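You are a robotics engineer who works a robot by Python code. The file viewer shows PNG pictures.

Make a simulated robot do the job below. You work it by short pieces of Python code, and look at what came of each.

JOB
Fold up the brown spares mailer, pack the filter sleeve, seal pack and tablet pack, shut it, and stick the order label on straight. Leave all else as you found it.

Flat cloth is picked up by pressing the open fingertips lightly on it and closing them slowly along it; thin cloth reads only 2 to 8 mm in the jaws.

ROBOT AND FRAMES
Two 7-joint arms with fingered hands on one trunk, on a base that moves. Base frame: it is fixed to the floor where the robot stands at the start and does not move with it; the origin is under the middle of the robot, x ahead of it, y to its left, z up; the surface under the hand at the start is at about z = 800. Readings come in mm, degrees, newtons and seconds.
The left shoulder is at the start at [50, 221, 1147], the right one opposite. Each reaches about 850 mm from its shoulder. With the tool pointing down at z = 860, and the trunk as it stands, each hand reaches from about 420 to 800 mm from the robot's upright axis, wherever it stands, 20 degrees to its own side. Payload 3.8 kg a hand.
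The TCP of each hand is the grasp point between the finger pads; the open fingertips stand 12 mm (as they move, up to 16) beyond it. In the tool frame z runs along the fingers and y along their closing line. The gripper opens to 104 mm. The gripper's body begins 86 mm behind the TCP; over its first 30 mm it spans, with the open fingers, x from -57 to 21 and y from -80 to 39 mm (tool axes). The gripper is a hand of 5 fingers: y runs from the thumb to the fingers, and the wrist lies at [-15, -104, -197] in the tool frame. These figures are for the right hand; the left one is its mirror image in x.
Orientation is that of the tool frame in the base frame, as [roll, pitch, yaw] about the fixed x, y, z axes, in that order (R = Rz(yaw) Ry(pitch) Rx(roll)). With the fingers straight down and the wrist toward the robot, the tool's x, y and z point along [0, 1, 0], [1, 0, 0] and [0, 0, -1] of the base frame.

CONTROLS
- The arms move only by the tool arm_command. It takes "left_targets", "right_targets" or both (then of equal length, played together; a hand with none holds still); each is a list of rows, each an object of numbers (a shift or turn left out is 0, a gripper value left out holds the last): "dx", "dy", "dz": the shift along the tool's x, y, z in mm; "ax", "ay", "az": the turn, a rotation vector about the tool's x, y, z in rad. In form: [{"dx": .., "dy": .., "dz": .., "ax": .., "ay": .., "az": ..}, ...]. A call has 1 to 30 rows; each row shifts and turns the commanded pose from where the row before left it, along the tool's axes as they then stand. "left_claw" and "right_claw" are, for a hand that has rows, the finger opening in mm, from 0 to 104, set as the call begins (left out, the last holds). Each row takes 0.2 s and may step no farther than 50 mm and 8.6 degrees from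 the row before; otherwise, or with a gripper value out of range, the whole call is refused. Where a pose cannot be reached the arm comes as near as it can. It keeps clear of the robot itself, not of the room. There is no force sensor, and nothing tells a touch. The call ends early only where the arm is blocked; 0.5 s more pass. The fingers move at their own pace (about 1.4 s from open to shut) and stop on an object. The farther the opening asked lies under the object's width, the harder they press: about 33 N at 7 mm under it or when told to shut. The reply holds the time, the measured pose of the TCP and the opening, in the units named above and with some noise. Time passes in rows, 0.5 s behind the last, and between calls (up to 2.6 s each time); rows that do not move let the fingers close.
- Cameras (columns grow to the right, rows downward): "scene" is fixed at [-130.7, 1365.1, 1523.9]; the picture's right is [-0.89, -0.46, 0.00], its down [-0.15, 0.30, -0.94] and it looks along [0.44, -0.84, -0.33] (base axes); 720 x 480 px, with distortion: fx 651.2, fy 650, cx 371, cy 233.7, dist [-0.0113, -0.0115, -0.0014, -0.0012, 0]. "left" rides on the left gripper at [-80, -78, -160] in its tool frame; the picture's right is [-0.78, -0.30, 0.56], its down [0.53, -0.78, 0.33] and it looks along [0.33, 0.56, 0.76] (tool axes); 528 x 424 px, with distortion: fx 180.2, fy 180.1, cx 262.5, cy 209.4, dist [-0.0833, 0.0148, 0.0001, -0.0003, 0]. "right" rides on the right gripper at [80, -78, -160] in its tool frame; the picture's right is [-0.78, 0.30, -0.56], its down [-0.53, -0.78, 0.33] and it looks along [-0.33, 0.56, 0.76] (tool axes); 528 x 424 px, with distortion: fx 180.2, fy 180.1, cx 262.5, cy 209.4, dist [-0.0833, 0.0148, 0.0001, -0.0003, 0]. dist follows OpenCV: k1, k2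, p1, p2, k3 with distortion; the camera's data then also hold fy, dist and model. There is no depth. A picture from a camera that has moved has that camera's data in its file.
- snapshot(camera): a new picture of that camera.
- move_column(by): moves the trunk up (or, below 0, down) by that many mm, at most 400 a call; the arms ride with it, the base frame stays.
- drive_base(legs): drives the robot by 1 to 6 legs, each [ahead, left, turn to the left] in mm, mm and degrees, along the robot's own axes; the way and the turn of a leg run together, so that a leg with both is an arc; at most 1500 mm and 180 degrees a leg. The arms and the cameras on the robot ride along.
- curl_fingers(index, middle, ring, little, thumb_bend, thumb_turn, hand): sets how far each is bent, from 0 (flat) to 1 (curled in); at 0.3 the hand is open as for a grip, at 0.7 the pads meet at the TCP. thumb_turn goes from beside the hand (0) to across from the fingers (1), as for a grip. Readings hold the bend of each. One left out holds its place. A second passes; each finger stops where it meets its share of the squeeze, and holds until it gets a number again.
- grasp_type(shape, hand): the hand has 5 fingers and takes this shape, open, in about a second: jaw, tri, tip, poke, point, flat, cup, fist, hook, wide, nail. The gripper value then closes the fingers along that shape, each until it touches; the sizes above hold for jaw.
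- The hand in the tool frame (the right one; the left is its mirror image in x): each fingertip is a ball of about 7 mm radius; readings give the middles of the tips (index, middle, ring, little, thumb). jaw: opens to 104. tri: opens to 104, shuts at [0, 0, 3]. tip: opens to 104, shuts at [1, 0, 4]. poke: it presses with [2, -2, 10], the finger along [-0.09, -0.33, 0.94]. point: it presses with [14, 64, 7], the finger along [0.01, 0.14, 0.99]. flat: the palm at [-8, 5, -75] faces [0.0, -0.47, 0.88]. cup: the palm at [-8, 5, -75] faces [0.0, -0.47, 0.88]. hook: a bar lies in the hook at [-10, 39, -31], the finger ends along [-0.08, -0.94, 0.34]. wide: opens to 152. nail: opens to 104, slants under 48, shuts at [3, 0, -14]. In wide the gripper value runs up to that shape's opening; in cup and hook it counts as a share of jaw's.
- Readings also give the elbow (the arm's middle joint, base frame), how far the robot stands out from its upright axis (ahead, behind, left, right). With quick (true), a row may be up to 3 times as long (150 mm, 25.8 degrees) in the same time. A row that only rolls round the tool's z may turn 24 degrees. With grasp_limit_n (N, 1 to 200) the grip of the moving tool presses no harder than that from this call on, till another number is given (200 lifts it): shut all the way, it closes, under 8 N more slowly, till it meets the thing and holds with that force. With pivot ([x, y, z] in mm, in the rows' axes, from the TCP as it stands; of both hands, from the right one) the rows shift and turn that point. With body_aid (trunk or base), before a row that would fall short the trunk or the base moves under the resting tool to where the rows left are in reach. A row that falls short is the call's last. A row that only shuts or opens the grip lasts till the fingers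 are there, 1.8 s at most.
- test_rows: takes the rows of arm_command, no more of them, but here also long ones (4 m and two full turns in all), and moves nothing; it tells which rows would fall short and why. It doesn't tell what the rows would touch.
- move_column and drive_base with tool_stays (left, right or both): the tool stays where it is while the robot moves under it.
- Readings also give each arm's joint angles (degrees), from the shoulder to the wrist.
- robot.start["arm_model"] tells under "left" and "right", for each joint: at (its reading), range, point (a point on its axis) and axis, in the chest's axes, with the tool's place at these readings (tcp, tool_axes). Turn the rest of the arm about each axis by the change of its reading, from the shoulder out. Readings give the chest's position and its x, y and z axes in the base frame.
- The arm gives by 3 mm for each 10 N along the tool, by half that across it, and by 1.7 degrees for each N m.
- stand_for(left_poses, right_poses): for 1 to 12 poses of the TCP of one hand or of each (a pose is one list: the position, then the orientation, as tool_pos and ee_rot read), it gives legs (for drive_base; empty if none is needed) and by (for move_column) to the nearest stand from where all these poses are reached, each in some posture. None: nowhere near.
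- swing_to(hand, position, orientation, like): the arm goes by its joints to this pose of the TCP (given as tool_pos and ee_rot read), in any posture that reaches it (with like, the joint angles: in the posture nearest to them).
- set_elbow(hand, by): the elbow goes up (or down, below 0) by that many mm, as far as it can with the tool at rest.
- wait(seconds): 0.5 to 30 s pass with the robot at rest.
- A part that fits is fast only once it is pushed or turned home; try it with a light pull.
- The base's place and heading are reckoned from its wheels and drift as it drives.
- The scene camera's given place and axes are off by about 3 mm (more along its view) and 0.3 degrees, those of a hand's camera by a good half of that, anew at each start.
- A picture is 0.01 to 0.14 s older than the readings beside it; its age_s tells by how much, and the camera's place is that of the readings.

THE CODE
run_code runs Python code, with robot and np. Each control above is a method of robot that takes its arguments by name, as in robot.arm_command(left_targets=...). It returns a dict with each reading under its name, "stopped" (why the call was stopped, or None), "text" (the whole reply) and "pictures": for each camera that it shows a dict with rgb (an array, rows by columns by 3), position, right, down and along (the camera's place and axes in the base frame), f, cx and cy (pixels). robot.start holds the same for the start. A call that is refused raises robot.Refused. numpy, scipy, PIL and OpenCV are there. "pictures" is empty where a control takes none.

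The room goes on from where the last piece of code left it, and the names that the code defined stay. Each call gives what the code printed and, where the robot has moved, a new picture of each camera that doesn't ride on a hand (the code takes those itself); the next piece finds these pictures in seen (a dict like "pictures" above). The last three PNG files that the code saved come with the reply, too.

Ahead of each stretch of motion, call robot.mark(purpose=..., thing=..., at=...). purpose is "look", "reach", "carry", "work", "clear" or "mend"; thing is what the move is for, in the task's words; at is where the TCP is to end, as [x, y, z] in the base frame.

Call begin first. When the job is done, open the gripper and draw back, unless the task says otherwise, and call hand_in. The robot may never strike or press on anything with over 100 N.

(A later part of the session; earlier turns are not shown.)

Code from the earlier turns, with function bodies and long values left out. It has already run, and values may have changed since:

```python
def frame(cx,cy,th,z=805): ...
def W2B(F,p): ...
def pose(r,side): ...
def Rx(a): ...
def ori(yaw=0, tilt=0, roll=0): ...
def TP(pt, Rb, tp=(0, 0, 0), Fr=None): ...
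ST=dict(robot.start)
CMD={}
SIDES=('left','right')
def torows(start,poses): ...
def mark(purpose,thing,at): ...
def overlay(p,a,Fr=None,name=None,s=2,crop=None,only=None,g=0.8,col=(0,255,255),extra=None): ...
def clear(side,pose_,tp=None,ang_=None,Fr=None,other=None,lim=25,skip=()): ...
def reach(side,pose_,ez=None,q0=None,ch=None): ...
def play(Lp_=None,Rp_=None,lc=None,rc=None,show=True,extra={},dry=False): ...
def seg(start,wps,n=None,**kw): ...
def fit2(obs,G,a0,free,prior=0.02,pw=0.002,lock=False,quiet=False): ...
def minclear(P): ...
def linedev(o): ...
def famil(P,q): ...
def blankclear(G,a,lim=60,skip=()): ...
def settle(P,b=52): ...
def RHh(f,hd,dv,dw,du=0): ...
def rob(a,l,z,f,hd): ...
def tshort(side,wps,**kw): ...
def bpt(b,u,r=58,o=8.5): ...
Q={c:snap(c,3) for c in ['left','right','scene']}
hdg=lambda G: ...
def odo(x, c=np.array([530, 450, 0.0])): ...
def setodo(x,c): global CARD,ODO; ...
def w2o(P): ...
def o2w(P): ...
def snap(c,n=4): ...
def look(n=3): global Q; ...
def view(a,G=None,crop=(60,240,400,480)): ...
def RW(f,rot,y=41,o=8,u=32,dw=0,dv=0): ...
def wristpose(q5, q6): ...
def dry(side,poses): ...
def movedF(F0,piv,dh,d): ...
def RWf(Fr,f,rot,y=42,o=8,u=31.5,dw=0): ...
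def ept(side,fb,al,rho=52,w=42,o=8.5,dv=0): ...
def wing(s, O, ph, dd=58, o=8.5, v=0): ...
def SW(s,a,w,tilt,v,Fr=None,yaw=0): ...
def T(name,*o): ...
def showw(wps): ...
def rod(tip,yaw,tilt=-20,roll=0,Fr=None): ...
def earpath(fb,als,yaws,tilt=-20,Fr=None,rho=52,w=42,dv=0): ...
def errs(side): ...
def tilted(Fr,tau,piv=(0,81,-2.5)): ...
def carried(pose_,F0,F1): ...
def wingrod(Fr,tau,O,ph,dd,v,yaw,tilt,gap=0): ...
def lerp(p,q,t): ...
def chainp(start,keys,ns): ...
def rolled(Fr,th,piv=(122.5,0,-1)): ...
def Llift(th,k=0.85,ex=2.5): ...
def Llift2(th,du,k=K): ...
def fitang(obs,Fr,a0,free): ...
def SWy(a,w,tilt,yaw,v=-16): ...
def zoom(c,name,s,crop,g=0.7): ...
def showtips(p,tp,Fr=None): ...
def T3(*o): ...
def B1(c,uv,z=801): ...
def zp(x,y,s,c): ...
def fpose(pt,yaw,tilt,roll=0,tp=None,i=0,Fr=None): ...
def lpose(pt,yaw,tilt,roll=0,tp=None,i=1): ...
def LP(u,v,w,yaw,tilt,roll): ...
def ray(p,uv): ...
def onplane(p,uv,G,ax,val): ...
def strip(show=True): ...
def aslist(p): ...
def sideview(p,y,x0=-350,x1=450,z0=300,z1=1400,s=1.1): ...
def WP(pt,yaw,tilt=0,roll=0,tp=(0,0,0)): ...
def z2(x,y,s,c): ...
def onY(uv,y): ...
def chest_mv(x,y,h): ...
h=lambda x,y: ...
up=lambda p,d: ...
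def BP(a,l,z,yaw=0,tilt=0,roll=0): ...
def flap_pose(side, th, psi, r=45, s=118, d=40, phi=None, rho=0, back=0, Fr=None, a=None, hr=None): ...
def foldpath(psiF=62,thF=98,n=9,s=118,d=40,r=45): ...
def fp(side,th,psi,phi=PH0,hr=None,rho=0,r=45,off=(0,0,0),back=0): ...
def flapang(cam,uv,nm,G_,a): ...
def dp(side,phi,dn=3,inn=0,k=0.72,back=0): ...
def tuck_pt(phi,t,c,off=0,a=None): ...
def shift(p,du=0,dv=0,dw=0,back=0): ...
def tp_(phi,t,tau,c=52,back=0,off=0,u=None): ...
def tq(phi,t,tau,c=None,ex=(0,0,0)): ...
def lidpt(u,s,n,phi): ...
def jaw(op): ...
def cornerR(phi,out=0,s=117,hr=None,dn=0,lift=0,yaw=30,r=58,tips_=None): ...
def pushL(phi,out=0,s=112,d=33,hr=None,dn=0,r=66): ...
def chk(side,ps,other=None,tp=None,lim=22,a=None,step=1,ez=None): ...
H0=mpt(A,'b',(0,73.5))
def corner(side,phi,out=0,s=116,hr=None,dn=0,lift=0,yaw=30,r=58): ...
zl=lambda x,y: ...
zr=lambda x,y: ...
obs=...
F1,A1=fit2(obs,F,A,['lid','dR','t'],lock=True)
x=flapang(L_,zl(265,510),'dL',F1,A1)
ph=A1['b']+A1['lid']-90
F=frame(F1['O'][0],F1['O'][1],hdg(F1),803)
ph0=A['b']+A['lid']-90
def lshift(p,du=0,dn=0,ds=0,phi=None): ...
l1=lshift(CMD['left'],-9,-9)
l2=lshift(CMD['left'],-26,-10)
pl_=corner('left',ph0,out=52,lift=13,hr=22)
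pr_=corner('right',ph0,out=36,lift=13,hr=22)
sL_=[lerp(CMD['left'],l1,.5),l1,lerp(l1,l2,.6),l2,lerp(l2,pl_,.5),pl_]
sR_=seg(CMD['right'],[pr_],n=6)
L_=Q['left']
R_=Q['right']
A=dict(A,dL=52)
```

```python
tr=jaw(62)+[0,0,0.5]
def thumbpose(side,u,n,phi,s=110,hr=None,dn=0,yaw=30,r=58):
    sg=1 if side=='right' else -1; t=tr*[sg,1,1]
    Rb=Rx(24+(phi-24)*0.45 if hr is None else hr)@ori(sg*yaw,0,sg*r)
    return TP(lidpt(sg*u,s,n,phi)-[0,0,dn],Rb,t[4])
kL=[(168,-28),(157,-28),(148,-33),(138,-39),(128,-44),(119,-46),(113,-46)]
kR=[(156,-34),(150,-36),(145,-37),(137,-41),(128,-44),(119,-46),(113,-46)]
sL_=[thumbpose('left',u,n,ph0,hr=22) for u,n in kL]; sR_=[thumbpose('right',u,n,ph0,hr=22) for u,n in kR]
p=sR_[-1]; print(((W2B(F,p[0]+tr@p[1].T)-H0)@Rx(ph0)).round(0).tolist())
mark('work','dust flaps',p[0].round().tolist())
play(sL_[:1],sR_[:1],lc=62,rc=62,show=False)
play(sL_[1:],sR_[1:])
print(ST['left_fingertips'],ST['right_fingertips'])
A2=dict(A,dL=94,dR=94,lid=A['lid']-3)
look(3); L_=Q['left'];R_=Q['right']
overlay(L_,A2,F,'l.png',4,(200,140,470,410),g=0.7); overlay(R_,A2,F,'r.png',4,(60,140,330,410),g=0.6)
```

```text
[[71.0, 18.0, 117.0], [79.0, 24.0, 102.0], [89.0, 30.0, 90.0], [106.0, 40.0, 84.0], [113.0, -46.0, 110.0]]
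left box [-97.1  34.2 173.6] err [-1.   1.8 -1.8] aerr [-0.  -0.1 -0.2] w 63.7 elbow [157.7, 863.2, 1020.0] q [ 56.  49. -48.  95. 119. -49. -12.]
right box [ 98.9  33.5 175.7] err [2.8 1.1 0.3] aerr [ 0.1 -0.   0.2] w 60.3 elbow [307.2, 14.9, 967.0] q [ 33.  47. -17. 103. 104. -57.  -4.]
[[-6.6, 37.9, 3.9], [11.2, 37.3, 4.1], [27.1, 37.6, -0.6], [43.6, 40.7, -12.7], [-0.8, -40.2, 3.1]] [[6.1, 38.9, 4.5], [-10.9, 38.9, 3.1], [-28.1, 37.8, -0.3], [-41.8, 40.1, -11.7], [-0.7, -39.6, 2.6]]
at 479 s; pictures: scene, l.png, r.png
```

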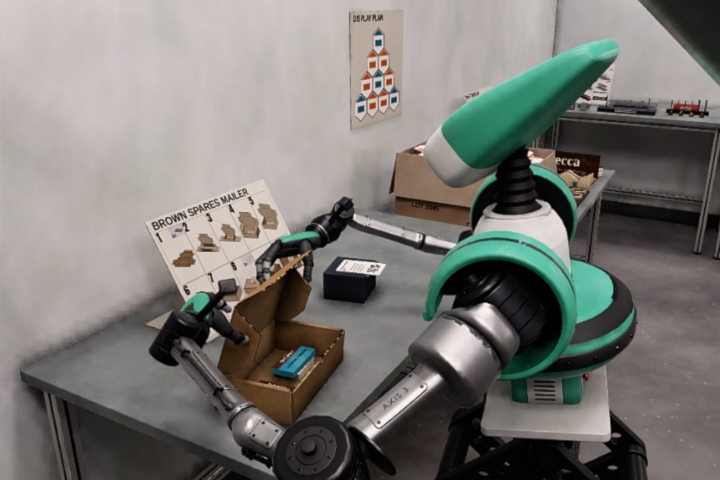

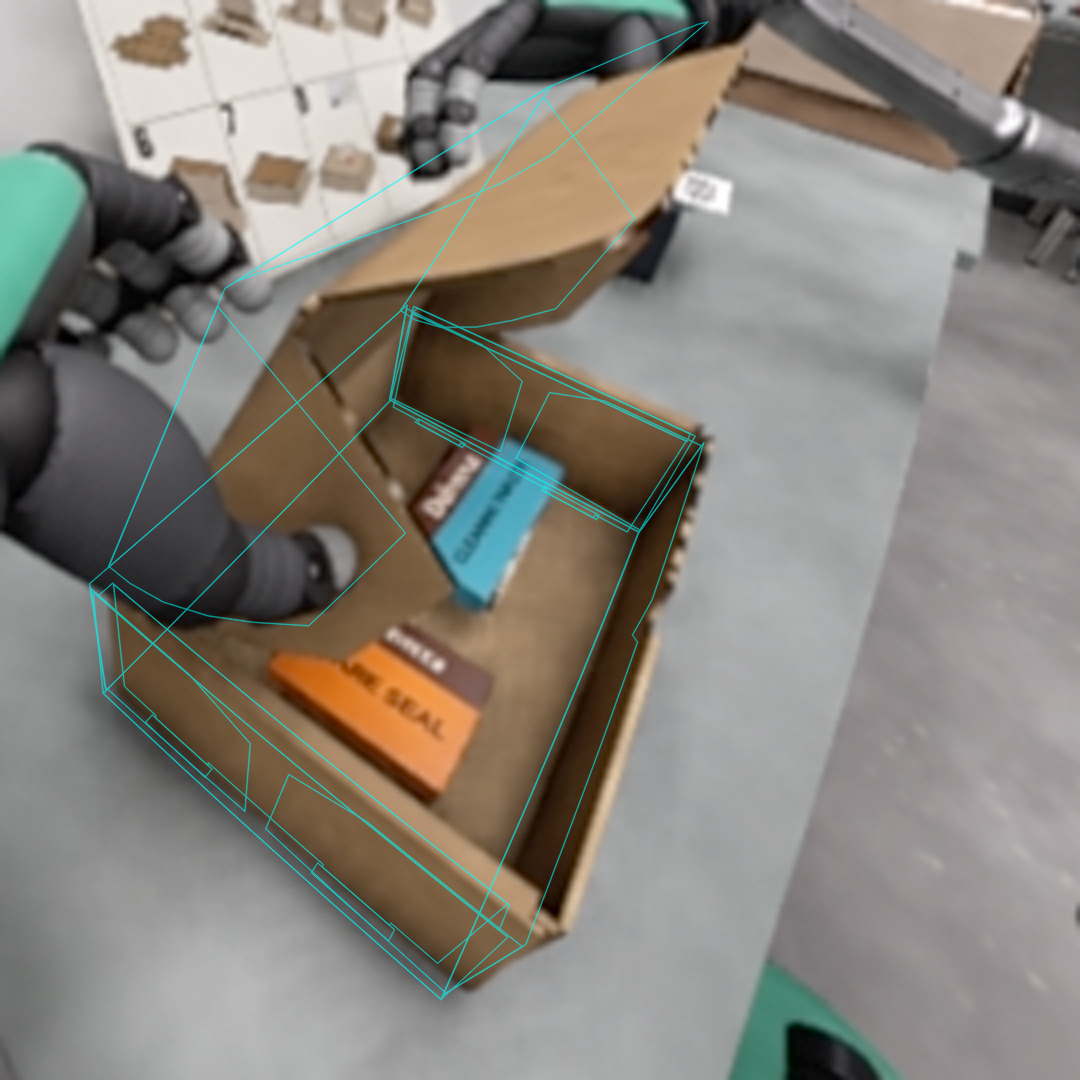

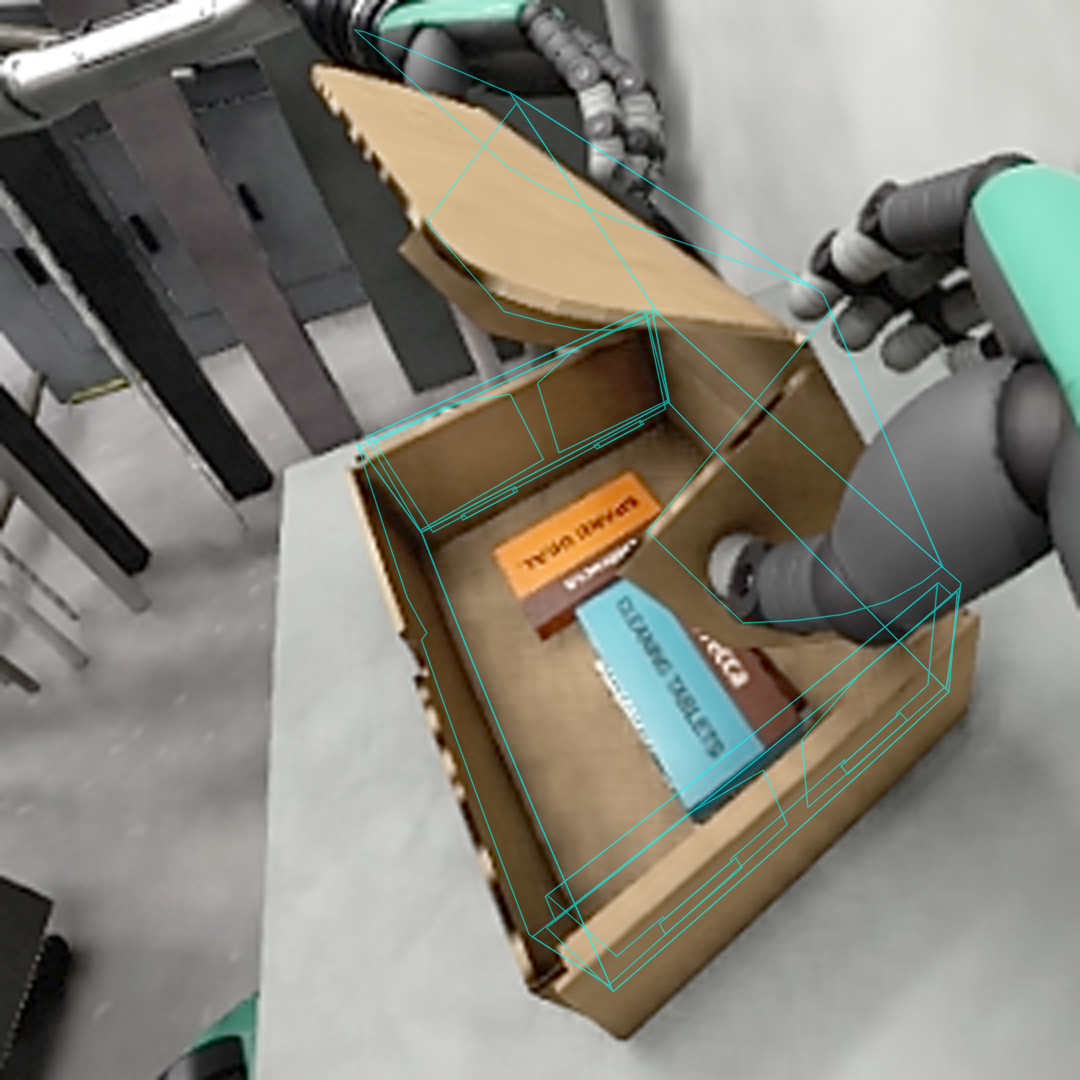

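```python
obs=[(L_,zl(712,442),'f',(120,73.5)),(L_,zl(566,936),'f',(-120,73.5)),(L_,zl(470,993),'base',(-123,-80,-1.5)),(L_,zl(310,300),'lid',(-111,152)),(L_,zl(452,590),'dL',(126,63)),(L_,zl(342,658),'dL',(66,63)),(L_,zl(572,312),'dR',(66,63)),
(R_,zr(528,988),'f',(120,73.5)),(R_,zr(350,468),'f',(-120,73.5)),(R_,zr(626,1041),'base',(123,-80,-1.5)),(R_,zr(970,712),'base',(123,80,-1.5)),(R_,zr(803,340),'lid',(111,152)),(R_,zr(618,570),'dR',(126,63)),(R_,zr(716,648),'dR',(66,63)),(R_,zr(482,110),'lid',(-111,152)),(R_,zr(315,66),'t',(-96,66)),(R_,zr(400,250),'dL',(126,63))]
F1,A1=fit2(obs,F,A2,['lid','dL','dR','t'],lock=True); print(hdg(F1),W2B(F,F1['O']).round(1),A1['b']+A1['lid']-90)
ph=A1['b']+A1['lid']-90
for s in SIDES:
    p=pose(ST,s); print(s,((W2B(F1,p[0]+np.array(ST[s+'_fingertips'])@p[1].T)-H0)@Rx(ph)).round(0).tolist(),clear(s,p,None,A1,F1,lim=12))
```

```text
O [525.3 473.6 803. ] rot [ 0.  -0.8  0.8] {'lid': 22.7, 'dL': 84.6, 'dR': 100.8, 't': 35.1} res [ 1.  -1.5  0.  -1.7  1.   0.  -0.9  2.4  0.1 -1.8 -1.8 -0.1 -1.2  1.4  0.4 -0.  -1.1 -0.7 -1.9  0.6 -1.7  0.1 -0.4  0.2  0.   0.3  3.6 -0.4 -0.3  0.2 -0.7
 -0.2 -0.2 -1.9]
10.504650206443172 [ 9.4 -5.1 -0. ] 19.954264947822082
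left [[-80.0, 27.0, 111.0], [-88.0, 31.0, 96.0], [-99.0, 38.0, 85.0], [-114.0, 51.0, 78.0], [-124.0, -38.0, 105.0]] dL:thumb 1
right [[65.0, 25.0, 113.0], [74.0, 31.0, 100.0], [85.0, 36.0, 87.0], [99.0, 46.0, 82.0], [108.0, -40.0, 107.0]] dR:thumb -4
at 479 s; pictures: none, as the robot has not moved
```

```python
F=frame(F1['O'][0],F1['O'][1],hdg(F1),803); A=dict(A1); PHs=A['b']+A['lid']-90
TH={s:np.array(ST[s+'_fingertips'][4]) for s in SIDES}
D0={s:(W2B(F,CMD[s][0]+CMD[s][1]@TH[s]),F['R'].T@CMD[s][1]) for s in SIDES}
def dq(side,phi,dn=3,inn=0,k=0.25):
    sg=1 if side=='right' else -1; p,Rb=D0[side]; d=phi-PHs
    return TP(H0+Rx(d)@(p-H0)+np.array([-sg*inn,0,-dn]),Rx(d*k)@Rb,TH[side],F)
for ph in (38,50,62):
    for s in SIDES:
        p=dq(s,ph,3,3); print(ph,s,((W2B(F,p[0]+np.array(ST[s+'_fingertips'])@p[1].T)-H0)@Rx(ph)).round(0).tolist(),clear(s,p,None,dict(A,lid=ph+90-A['b']),F,lim=10,skip=('dL','dR')))
keys=[(PHs-1,0,2.5),(PHs-1,0,4.5),(PHs+2,1.5,4.5),(27,3,4.5),(32,3.5,4.5),(38,3.5,4)]
DP={s:[dq(s,ph,dn,inn) for ph,dn,inn in keys] for s in SIDES}
print(robot.test_rows(left_targets=torows(CMD['left'],DP['left']+[dq('left',50),dq('left',62)]),right_targets=torows(CMD['right'],DP['right']+[dq('right',50),dq('right',62)]))['text'].split('\n')[0])
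mark('work','lid with dust flaps',dq('right',62)[0].round().tolist())
play(DP['left'],DP['right'])
A2=dict(A,dL=90,dR=103,lid=38+90-A['b'])
look(3); L_=Q['left'];R_=Q['right']
overlay(L_,A2,F,'l.png',4,(200,140,470,410),g=0.7); overlay(R_,A2,F,'r.png',4,(60,140,330,410),g=0.6)
```

```text
38 left [[-77.0, 21.0, 97.0], [-85.0, 22.0, 82.0], [-95.0, 27.0, 69.0], [-110.0, 37.0, 59.0], [-120.0, -43.0, 106.0]] 
38 right [[59.0, 20.0, 97.0], [68.0, 22.0, 83.0], [79.0, 25.0, 69.0], [93.0, 34.0, 62.0], [102.0, -45.0, 106.0]] 
50 left [[-77.0, 19.0, 88.0], [-85.0, 17.0, 72.0], [-95.0, 20.0, 59.0], [-110.0, 29.0, 48.0], [-120.0, -44.0, 106.0]] lid:middle 9
50 right [[59.0, 18.0, 88.0], [68.0, 17.0, 73.0], [79.0, 18.0, 59.0], [93.0, 25.0, 51.0], [102.0, -46.0, 106.0]] lid:middle 9,index 10,ring 10
62 left [[-77.0, 15.0, 79.0], [-85.0, 11.0, 63.0], [-95.0, 11.0, 51.0], [-110.0, 18.0, 38.0], [-120.0, -44.0, 107.0]] fL:thumb 5 | lid:middle 3,ring 3,index 7 | sL:thumb 3 | rL:thumb 2 | iL:thumb 4
62 right [[59.0, 13.0, 78.0], [68.0, 11.0, 64.0], [79.0, 9.0, 51.0], [93.0, 15.0, 41.0], [102.0, -46.0, 107.0]] lid:ring 1,middle 3,index 5 | sR:thumb 8 | rR:thumb 5 | iR:thumb 5
every row is in reach
left box [-100.6   17.5  144.3] err [ 0.4  3.  -2.3] aerr [-0.1  0.3 -0.4] w 61.0 elbow [131.4, 864.7, 1006.0] q [ 49.  52. -46. 101. 119. -44. -18.]
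right box [ 84.8  12.8 145. ] err [ 1.6  0.9 -0.9] aerr [-0.  -0.2  0.5] w 62.6 elbow [279.5, 3.5, 954.7] q [ 23.  47. -14. 109. 104. -52. -10.]
at 481 s; pictures: scene, l.png, r.png
```

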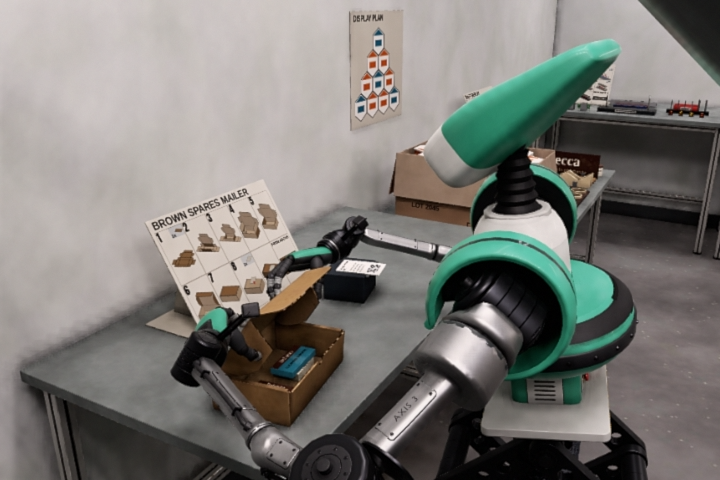

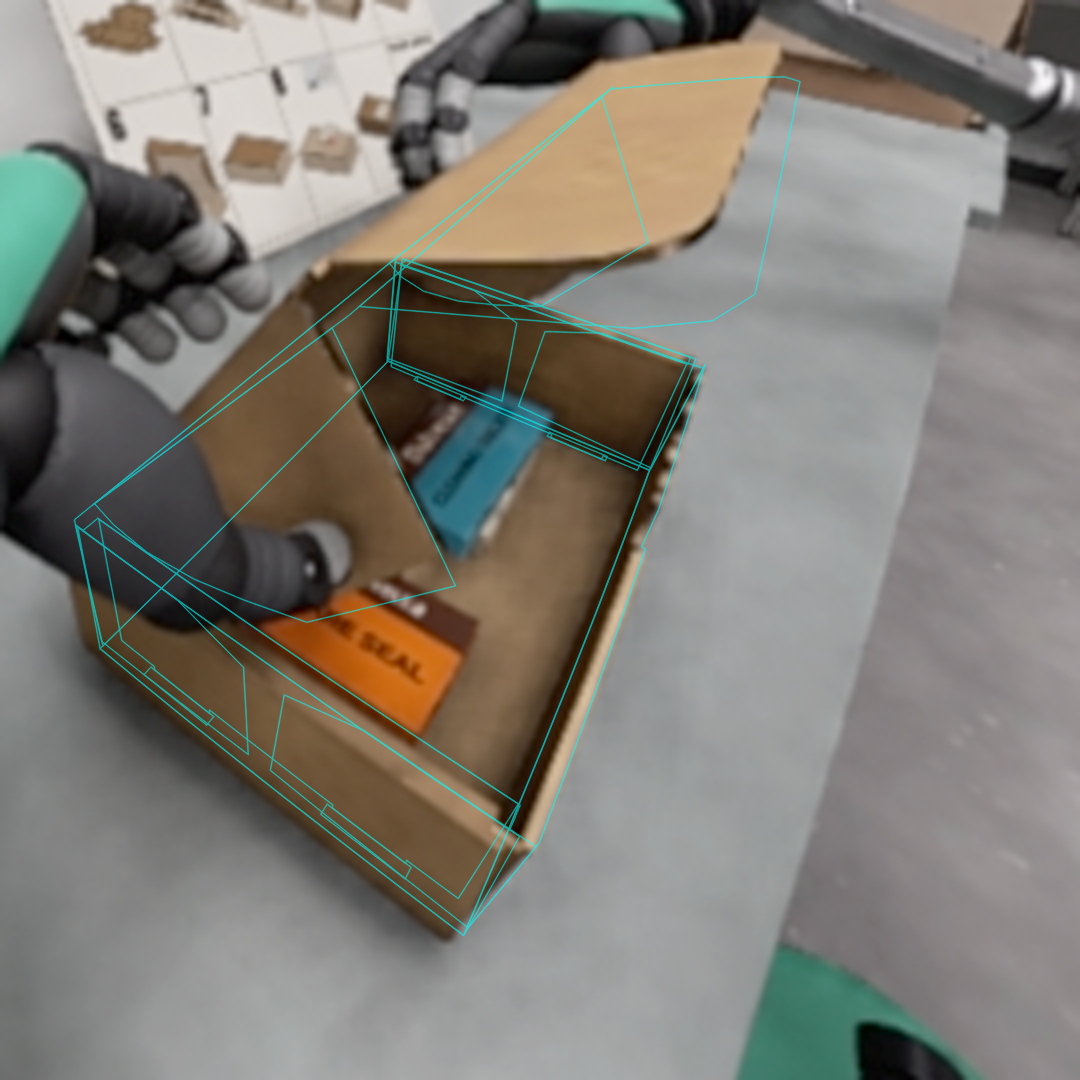

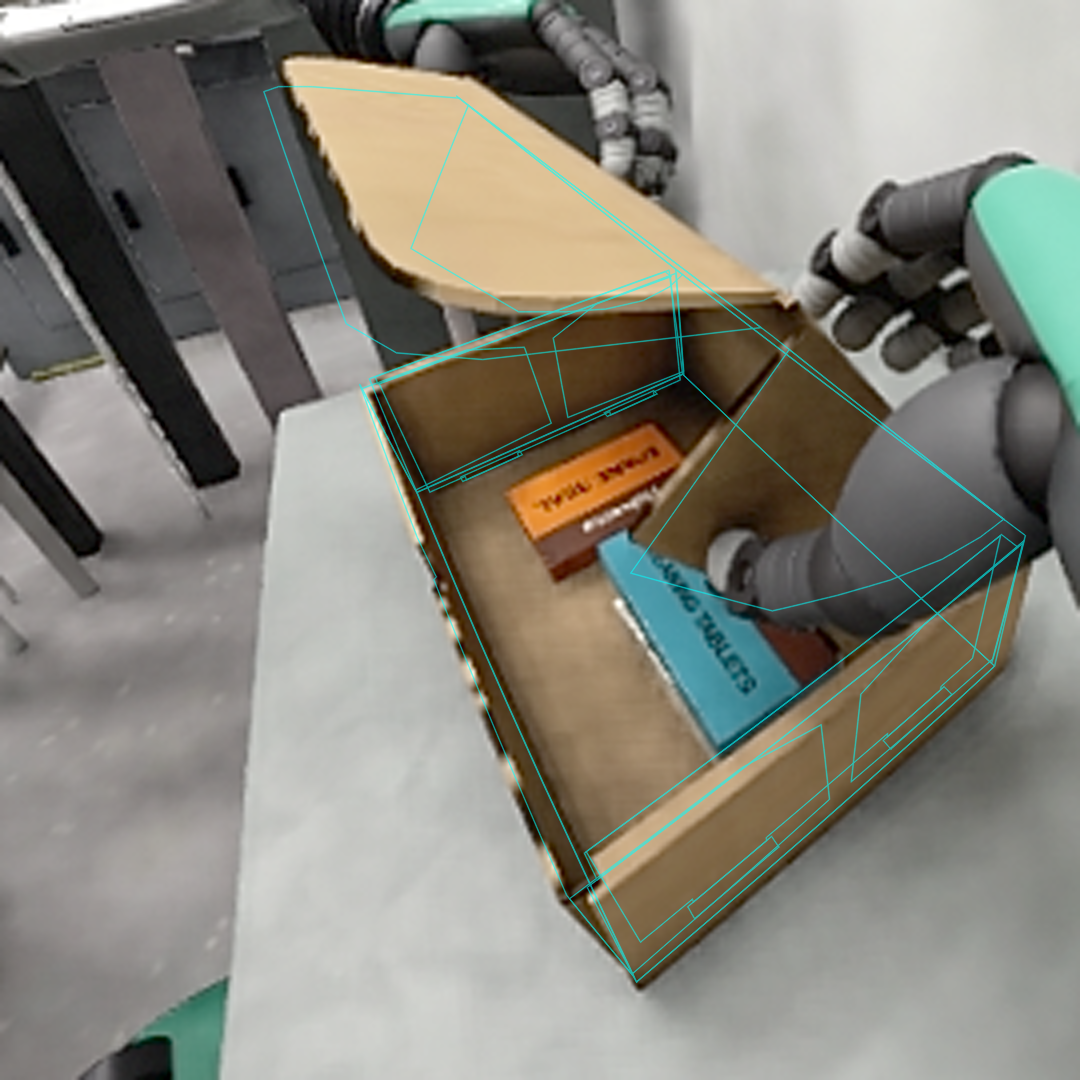

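```python
obs=[(L_,zl(704,366),'f',(120,73.5)),(L_,zl(532,850),'f',(-120,73.5)),(L_,zl(452,943),'base',(-123,-80,-1.5)),(L_,zl(318,268),'lid',(-111,152)),(L_,zl(437,556),'dL',(126,63)),(L_,zl(600,63),'lid',(111,152)),
(R_,zr(562,900),'f',(120,73.5)),(R_,zr(364,390),'f',(-120,73.5)),(R_,zr(640,992),'base',(123,-80,-1.5)),(R_,zr(1003,668),'base',(123,80,-1.5)),(R_,zr(792,300),'lid',(111,152)),(R_,zr(632,536),'dR',(126,63)),(R_,zr(468,76),'lid',(-111,152)),(R_,zr(285,58),'t',(-96,66))]
F1,A1=fit2(obs,F,A2,['lid','dL','dR','t'],lock=True); ph=A1['b']+A1['lid']-90; print(hdg(F1),W2B(F,F1['O']).round(1),ph)
F=frame(F1['O'][0],F1['O'][1],hdg(F1),803); A=dict(A1); PHs=ph
for s in SIDES:
    p=pose(ST,s); print(s,((W2B(F,p[0]+np.array(ST[s+'_fingertips'])@p[1].T)-H0)@Rx(ph)).round(0).tolist())
IX={s:np.array(ST[s+'_fingertips'][0]) for s in SIDES}
D0={s:(W2B(F,CMD[s][0]+CMD[s][1]@IX[s]),F['R'].T@CMD[s][1]) for s in SIDES}
def di(side,phi,dn=0,inn=0,k=0.3,gap=None):
    sg=1 if side=='right' else -1; p,Rb=D0[side]; loc=(p-H0)@Rx(PHs); 
    loc=np.array([loc[0]-sg*inn,8.5 if gap is None else 8.5+gap,loc[2]-dn])
    return TP(H0+Rx(phi)@loc,Rx((phi-PHs)*k)@Rb,IX[side],F)
for ph in (40,53):
    for s in SIDES:
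        p=di(s,ph,3); print(ph,s,((W2B(F,p[0]+np.array(ST[s+'_fingertips'])@p[1].T)-H0)@Rx(ph)).round(0).tolist(),clear(s,p,None,dict(A,lid=ph+90-A['b']),F,lim=10,skip=('dL','dR')))
```

```text
O [526.5 473.6 803. ] rot [ 0.1 -0.9 -0.6] {'lid': 36.6, 'dL': 88.6, 'dR': 104.5, 't': 36.1} res [ 0.7  0.5  0.  -1.3  1.1  0.   0.   2.   0.5  0.3  0.7  1.6 -0.  -0.5 -0.2 -1.2 -1.3 -0.  -0.2  0.1  1.1 -0.6  0.3 -0.1  1.1  0.3  0.9  0. ]
9.937818791627823 [0.3 1.2 0. ] 33.853532828331936
left [[-76.0, 13.0, 96.0], [-84.0, 16.0, 80.0], [-95.0, 21.0, 68.0], [-109.0, 32.0, 59.0], [-120.0, -51.0, 99.0]]
right [[59.0, 12.0, 97.0], [68.0, 16.0, 83.0], [78.0, 19.0, 70.0], [92.0, 29.0, 63.0], [102.0, -53.0, 101.0]]
40 left [[-76.0, 8.0, 96.0], [-85.0, 9.0, 81.0], [-95.0, 14.0, 69.0], [-110.0, 24.0, 59.0], [-120.0, -55.0, 104.0]] lid:index 0,middle 1,ring 6
40 right [[57.0, 9.0, 95.0], [66.0, 11.0, 81.0], [77.0, 13.0, 67.0], [91.0, 22.0, 60.0], [100.0, -57.0, 104.0]] lid:index 1,middle 3,ring 5
53 left [[-76.0, 8.0, 96.0], [-85.0, 7.0, 81.0], [-95.0, 9.0, 68.0], [-110.0, 18.0, 57.0], [-120.0, -53.0, 114.0]] lid:middle -1,index 0,ring 1
53 right [[57.0, 8.0, 95.0], [66.0, 8.0, 81.0], [77.0, 9.0, 67.0], [91.0, 16.0, 58.0], [100.0, -54.0, 115.0]] lid:middle 0,index 0,ring 1
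at 481 s; pictures: none, as the robot has not moved
```

```python
keys=[(36,1,0,2),(41,2,0,0.5),(47,2.5,-1,0),(53,2.5,-2,0.5)]
DP={s:[di(s,ph,dn,inn,0.35,gap) for ph,dn,inn,gap in keys] for s in SIDES}
play(DP['left'],DP['right'])
A2=dict(A,dL=89,dR=101,lid=53+90-A['b'])
look(3); L_=Q['left'];R_=Q['right']
overlay(L_,A2,F,'l.png',4,(200,130,470,400),g=0.7); overlay(R_,A2,F,'r.png',4,(60,130,330,400),g=0.6); zoom('scene','s.png',6,(170,250,360,440),0.6)
```

```text
left box [-103.1  -12.   117.9] err [ 0.2  0.6 -2. ] aerr [ 0.   0.2 -0.1] w 58.7 elbow [100.9, 871.8, 996.3] q [ 38.  55. -41. 106. 121. -38. -29.]
right box [ 87.1 -13.7 118.1] err [ 2.2 -0.7 -1.3] aerr [0.1 0.3 0.1] w 62.0 elbow [238.5, -2.2, 940.4] q [ 11.  47.  -8. 114. 104. -47. -21.]
at 483 s; pictures: scene, l.png, r.png, s.png
```

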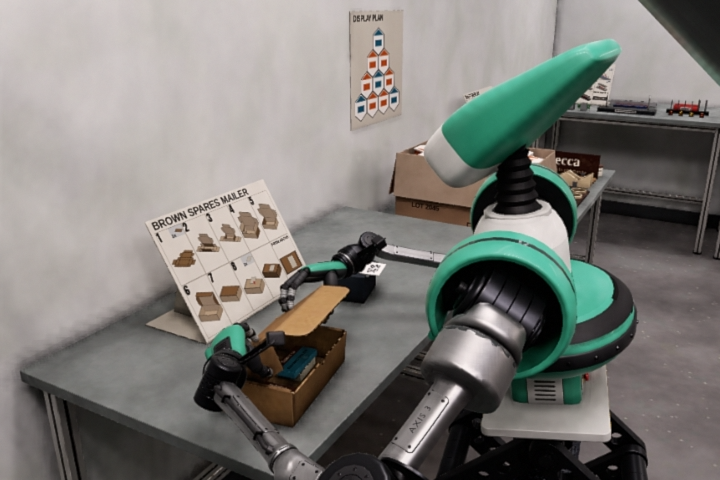

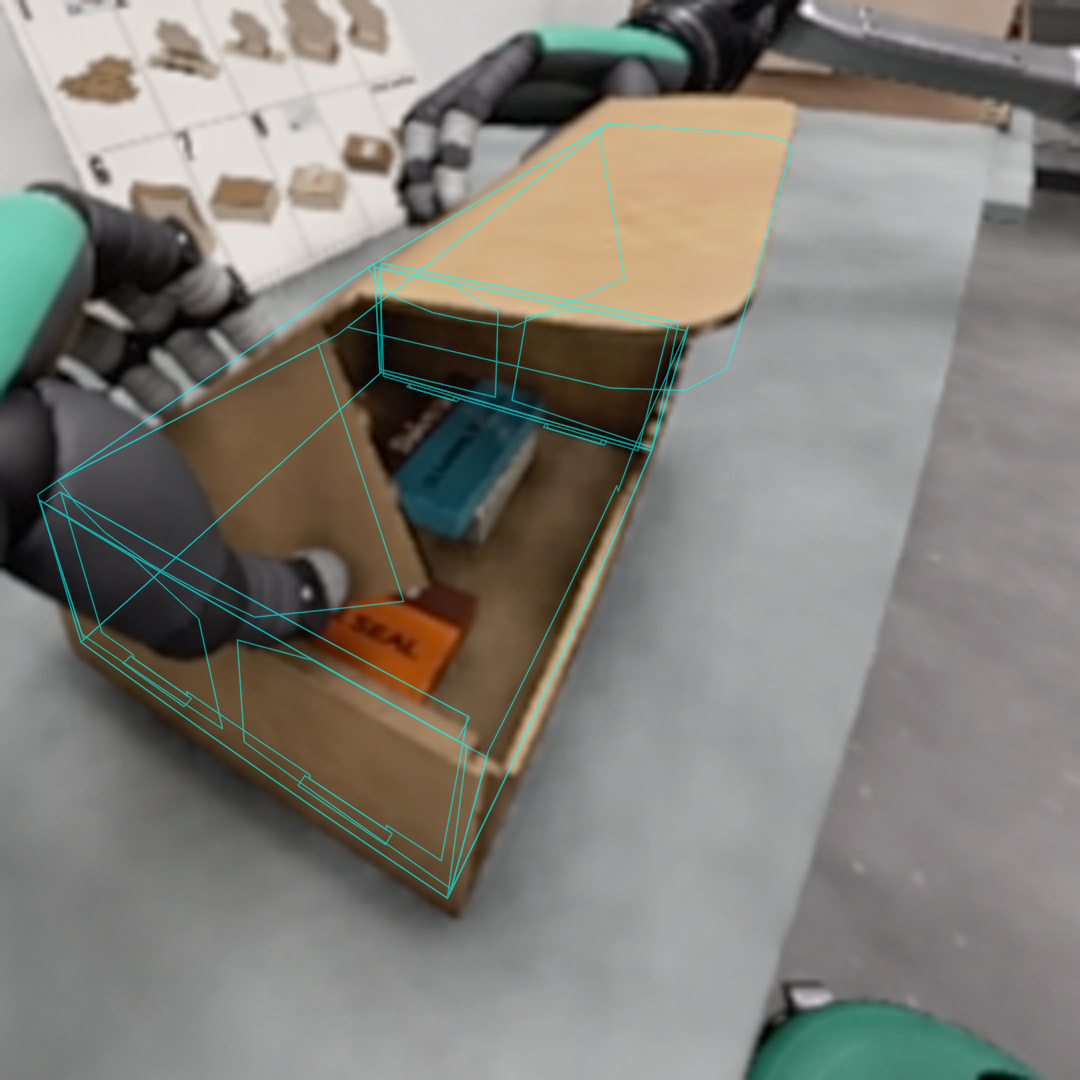

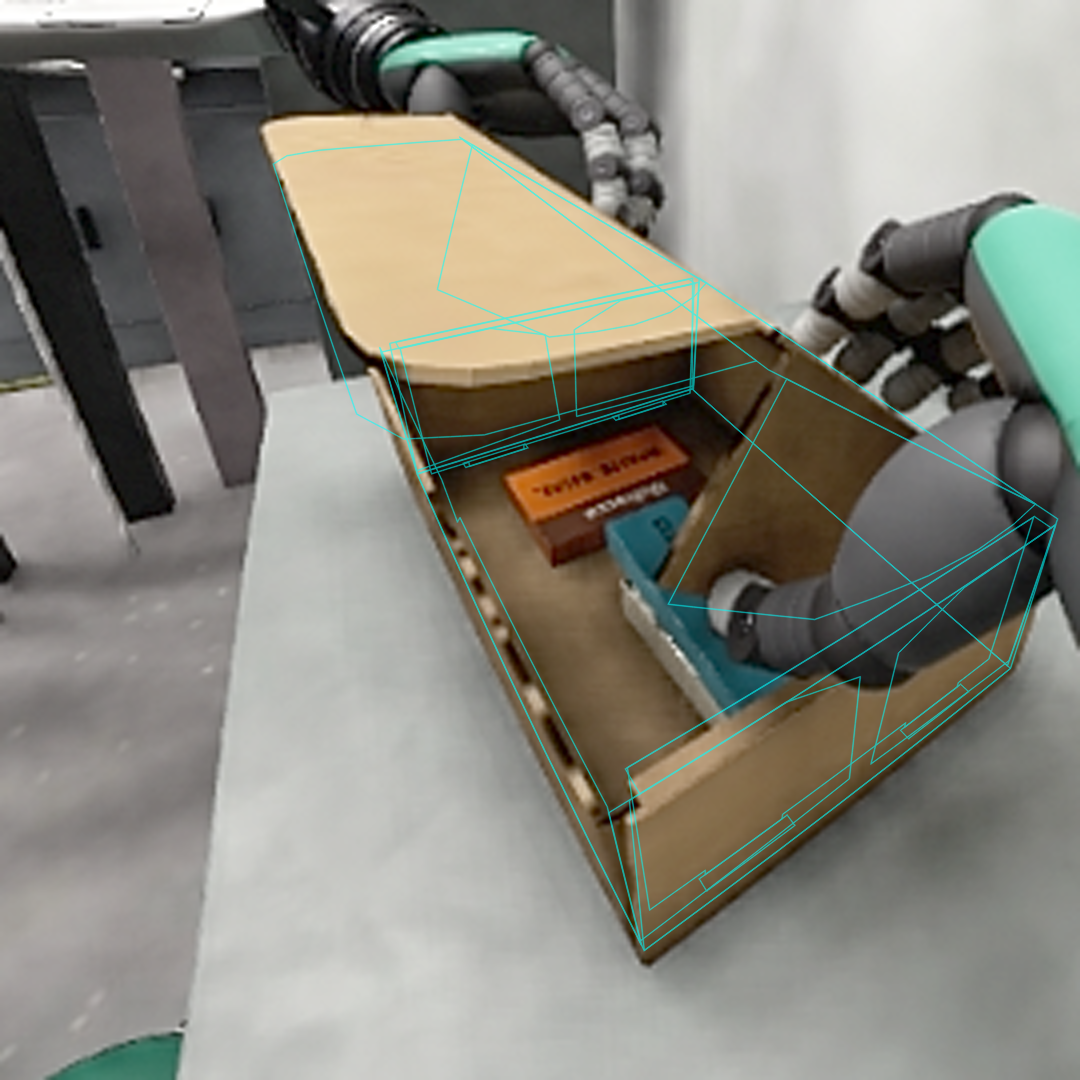

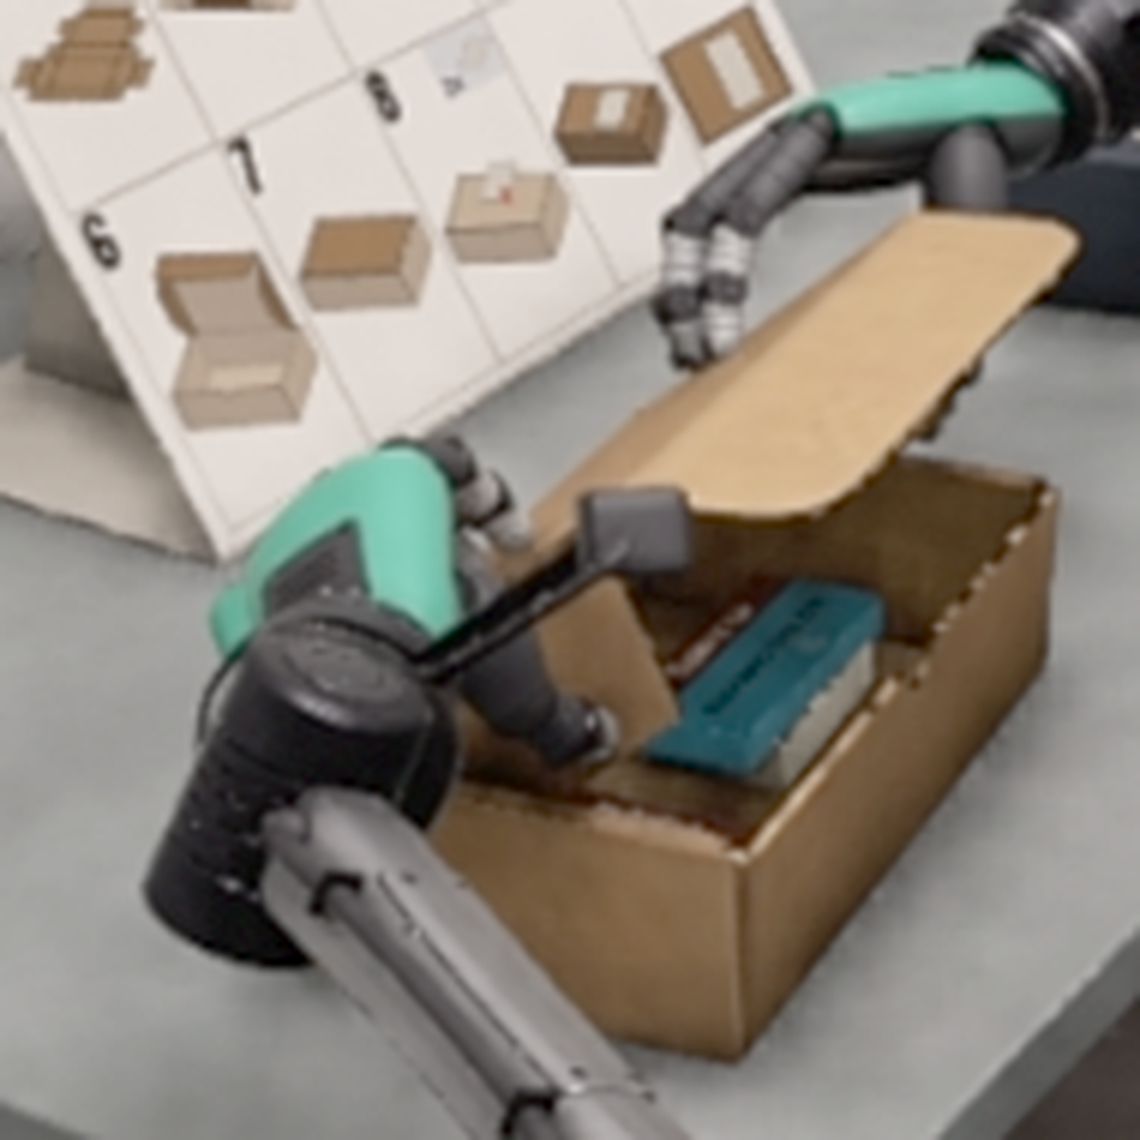

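```python
zl=lambda x,y:z2(x,y,4,(200,130)); zr=lambda x,y:z2(x,y,4,(60,130))
obs=[(L_,zl(512,775),'f',(-120,73.5)),(L_,zl(460,920),'base',(-123,-80,-1.5)),(L_,zl(355,295),'lid',(-111,152)),(L_,zl(430,585),'dL',(126,63)),(L_,zl(603,99),'lid',(111,152)),(L_,zl(70,645),'base',(-123,80,-1.5)),
(R_,zr(603,825),'f',(120,73.5)),(R_,zr(368,370),'f',(-120,73.5)),(R_,zr(648,968),'base',(123,-80,-1.5)),(R_,zr(1012,675),'base',(123,80,-1.5)),(R_,zr(775,330),'lid',(111,152)),(R_,zr(658,582),'dR',(126,63)),(R_,zr(455,115),'lid',(-111,152)),(R_,zr(262,128),'t',(-92,68))]
F1,A1=fit2(obs,F,A2,['lid','dL','dR','t'],lock=True); ph=A1['b']+A1['lid']-90; print(hdg(F1),W2B(F,F1['O']).round(1),ph)
F=frame(F1['O'][0],F1['O'][1],hdg(F1),803); A=dict(A1); PHs=ph
for s in SIDES:
    p=pose(ST,s); print(s,((W2B(F,p[0]+np.array(ST[s+'_fingertips'])@p[1].T)-H0)@Rx(ph)).round(0).tolist())
uT=-42; tR=jaw(66)
def tt(phi,t,tau,c=54,gap=0,u=None): return TP(tuck_pt(phi,t,c,8.5+gap)+[uT if u is None else u,0,0],ori(0,tau,0),tR[4])
r1=lshift(CMD['right'],26,6,0,PHs); r2=shift(r1,12,6,50)
r3=TP((110,-25,235),Rx(12)@ori(15,0,28),(0,0,0))
preT=tt(PHs,A['t'],-2,gap=16)
sR_=seg(CMD['right'],[r1,r2,r3,preT],n=13)
chk('right',sR_,[CMD['left']],tR,lim=16,a=dict(A,dR=88))
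path=[tt(PHs,A['t'],-2),tt(48,55,5),tt(50,75,15,52),tt(53,95,27,50),tt(57,108,36,48),tt(64,108,42,46),tt(69,103,44,44)]
print(robot.test_rows(right_targets=torows(CMD['right'],sR_+path))['text'].split('\n')[0])
for p,(ph_,t_) in zip(path,[(PHs,A['t']),(48,55),(50,75),(53,95),(57,108),(64,108),(69,103)]):
    print(round(ph_),round(t_),W2B(F,p[0]+tR[4]@p[1].T).round(0),reach('right',p,1000),clear('right',p,tR,dict(A,lid=ph_+90-A['b'],t=t_),F,lim=16))
```

```text
O [524.3 473.4 803. ] rot [ 0.2 -1.7  0.9] {'lid': 51.3, 'dL': 88.9, 'dR': 101.0, 't': 35.0} res [ 0.8 -1.5  0.9 -0.3 -2.8  1.8 -1.4 -0.7  1.6  0.8  2.4  1.  -1.  -0.4 -0.4 -3.2 -1.1  0.4  0.3 -2.4  0.6  0.   1.1 -0.4 -0.5  0.9 -0.2  0. ]
10.796340477072196 [-0.2 -2.2 -0. ] 48.56484991162961
left [[-78.0, 2.0, 93.0], [-86.0, 2.0, 78.0], [-98.0, 2.0, 66.0], [-113.0, 10.0, 56.0], [-119.0, -59.0, 103.0]]
right [[63.0, 2.0, 96.0], [70.0, 2.0, 81.0], [82.0, 4.0, 67.0], [96.0, 12.0, 59.0], [104.0, -63.0, 109.0]]
1 [102.  -9. 122.] [ 10  48  -6 113 107 -49 -23] 0 el [ 418. -371.  144.] lid:index -0,middle 0,ring 3 | dR:thumb -2,ring 11,little 11
2 [117.  -5. 150.] [ 12  50  -3 113 109 -51 -20] 0 el [ 426. -365.  155.] dR:thumb 14
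3 [122.  -4. 178.] [ 14  53  -2 116 108 -51 -14] 0 el [ 438. -360.  171.] 
4 [119.  -8. 190.] [ 13  59  -2 122 100 -47   0] 0 el [ 454. -362.  194.] 
5 [117. -13. 203.] [ 15  64  -2 127  90 -47  15] 0 el [ 465. -360.  216.] 
6 [114. -18. 216.] [ 20  66  -4 131  81 -51  29] 0 el [ 470. -351.  232.] 
7 [111. -23. 228.] [ 28  66  -9 134  74 -59  41] 0 el [ 469. -335.  239.] 
8 [ 95. -27. 232.] [ 40  61 -18 136  65 -71  50] 0 el [ 451. -300.  229.] 
9 [ 65. -30. 226.] [ 52  51 -30 136  55 -85  58] 0 el [ 415. -253.  218.] 
10 [ 34. -34. 221.] [ 60  41 -40 134  48 -97  64] 0 el [ 373. -211.  218.] 
11 [  4. -37. 215.] [  67   32  -48  129   43 -107   68] 0 el [ 328. -178.  225.] 
12 [-27. -40. 209.] [  72   22  -55  122   40 -114   72] 0 el [ 281. -156.  235.] 
13 [-42. -42. 206.] [  78   20  -61  118   43 -115   77] 0 el [ 267. -144.  258.] t:thumb 16
every row is in reach
49 35 [-42. -85. 189.] q [  74   20  -61  119   39 -115   76] e 0/0 el [ 427.  184. 1043.] t:thumb 0
48 55 [-42. -86. 171.] q [  69   20  -62  124   27 -115   74] e 0/0 el [ 416.  182. 1018.] lid:middle 11,index 11,ring 14 | t:thumb 0
50 75 [-42. -82. 148.] q [  65   22  -68  129   12 -112   75] e 0/0 el [ 406.  170. 1000.] lid:middle 10,index 10,ring 12 | t:thumb -0
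53 95 [-42. -73. 127.] q [  65   25  -79  131   -3 -108   80] e 0/0 el [ 404.  156. 1000.] lid:middle 14,index 14,ring 15 | t:thumb 0
57 108 [-42. -66. 112.] q [-16 -23 -42 130 -61 -49  20] e 0/0 el [ 34. 299. 899.] t:thumb 0
64 108 [-42. -69.  96.] q [-25 -23 -41 129 -69 -35  28] e 0/0 el [  1. 290. 914.] t:thumb 0
69 103 [-42. -74.  86.] q [-28 -23 -40 129 -75 -29  34] e 0/0 el [-13. 287. 923.] f:thumb 6 | t:thumb -0
at 483 s; pictures: scene
```

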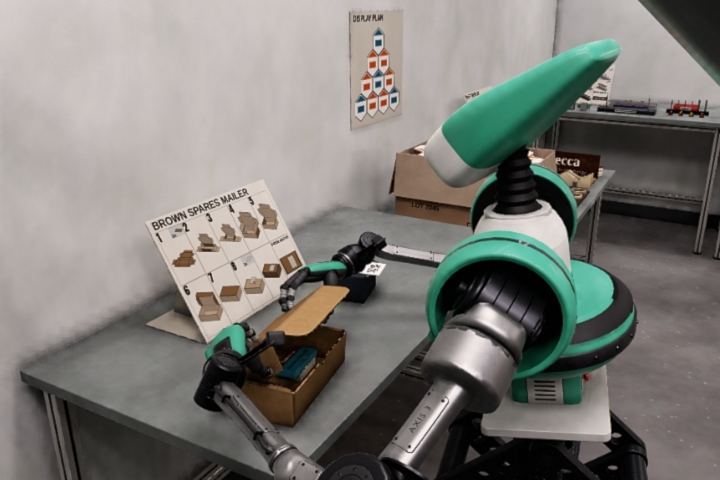

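```python
uT=-28
def tt(phi,t,tau,c=54,gap=0,u=None): return TP(tuck_pt(phi,t,c,8.5+gap)+[uT if u is None else u,0,0],Rx(tau)@ori(14,0,0),tR[4])
preT=tt(PHs+1,A['t'],0,gap=18)
sR_=seg(CMD['right'],[r1,r2,r3,preT],n=11)
KP=[(PHs,A['t'],0,54),(48,55,8,54),(50,75,18,52),(53,95,29,50),(57,108,37,48),(64,108,42,46),(69,103,44,44)]
path=[tt(*k) for k in KP]
t=robot.test_rows(right_targets=torows(CMD['right'],sR_+path))['text'].split('\n')[0]; print(t)
qq=np.array([70,25,-60,120,35,-105,60.])
for p,k in zip(path,KP): print(np.round(k),reach('right',p,1020,qq),clear('right',p,tR,dict(A,lid=k[0]+90-A['b'],t=k[1]),F,lim=16))
chk('right',sR_,[CMD['left']],tR,lim=16,a=dict(A,dR=88),step=2)
mark('reach','tuck flap of the lid',path[0][0].round().tolist())
play(None,sR_,rc=66)
look(3); L_=Q['left'];R_=Q['right']; A=dict(A,dR=88,dL=88)
overlay(L_,A,F,'l.png',4,(200,130,470,400),g=0.7); overlay(R_,A,F,'r.png',3,(60,130,400,424),g=0.6)
```

```text
every row is in reach
[49. 35.  0. 54.] q [  68   22  -55  124   38 -109   60] e 0/0 el [ 416.  166. 1020.] t:thumb 0
[48 55  8 54] q [  68   26  -61  129   30 -105   63] e 0/0 el [ 414.  149. 1020.] lid:index 11,middle 14 | t:thumb 0,index 15
[50 75 18 52] q [  68   30  -70  134   17 -101   68] e 0/0 el [ 411.  132. 1020.] lid:index 9,middle 12 | t:thumb -0
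[53 95 29 50] q [ 69  32 -81 135   1 -98  73] e 0/0 el [ 408.  122. 1020.] lid:index 11,middle 15 | t:thumb 0
[ 57 108  37  48] q [ 70  33 -90 135 -12 -96  77] e 0/0 el [ 407.  119. 1020.] lid:index 16 | t:thumb 0
[ 64 108  42  46] q [ 71  32 -97 134 -20 -97  81] e 0/0 el [ 408.  121. 1020.] t:thumb 0
[ 69 103  44  44] q [  71   31 -101  133  -24  -99   84] e 0/0 el [ 409.  124. 1020.] f:thumb 6 | t:thumb -0
1 [104.  -9. 123.] [ 10  48  -6 113 107 -49 -23] 0 el [ 418. -371.  145.] lid:index 0,middle 1,ring 3 | dR:thumb 0,ring 9,little 12
3 [121.  -5. 182.] [ 13  55  -2 118 105 -49  -9] 0 el [ 443. -361.  178.] 
5 [115. -16. 210.] [ 17  65  -3 129  85 -49  23] 0 el [ 468. -355.  225.] 
7 [ 99. -26. 233.] [ 38  62 -16 136  67 -69  48] 0 el [ 455. -308.  231.] 
9 [ 21. -37. 218.] [ 62  39 -42 133  48 -96  58] 0 el [ 365. -205.  218.] 
11 [-38. -45. 206.] [  72   23  -56  123   42 -109   62] 0 el [ 284. -157.  234.] t:thumb 15
left box [-103.5   -8.2  117.4] err [-0.2  0.6 -2.5] aerr [ 0.   0.2 -0.2] w 58.2 elbow [100.9, 871.8, 996.3] q [ 38.  55. -41. 106. 121. -38. -29.]
right box [-33.5 -43.9 207.3] err [4.3 1.6 0.8] aerr [ 0.4 -0.2  0.1] w 67.2 elbow [429.4, 150.6, 1056.6] q [  77.   26.  -59.  123.   46. -106.   65.]
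at 485 s; pictures: scene, l.png, r.png
```

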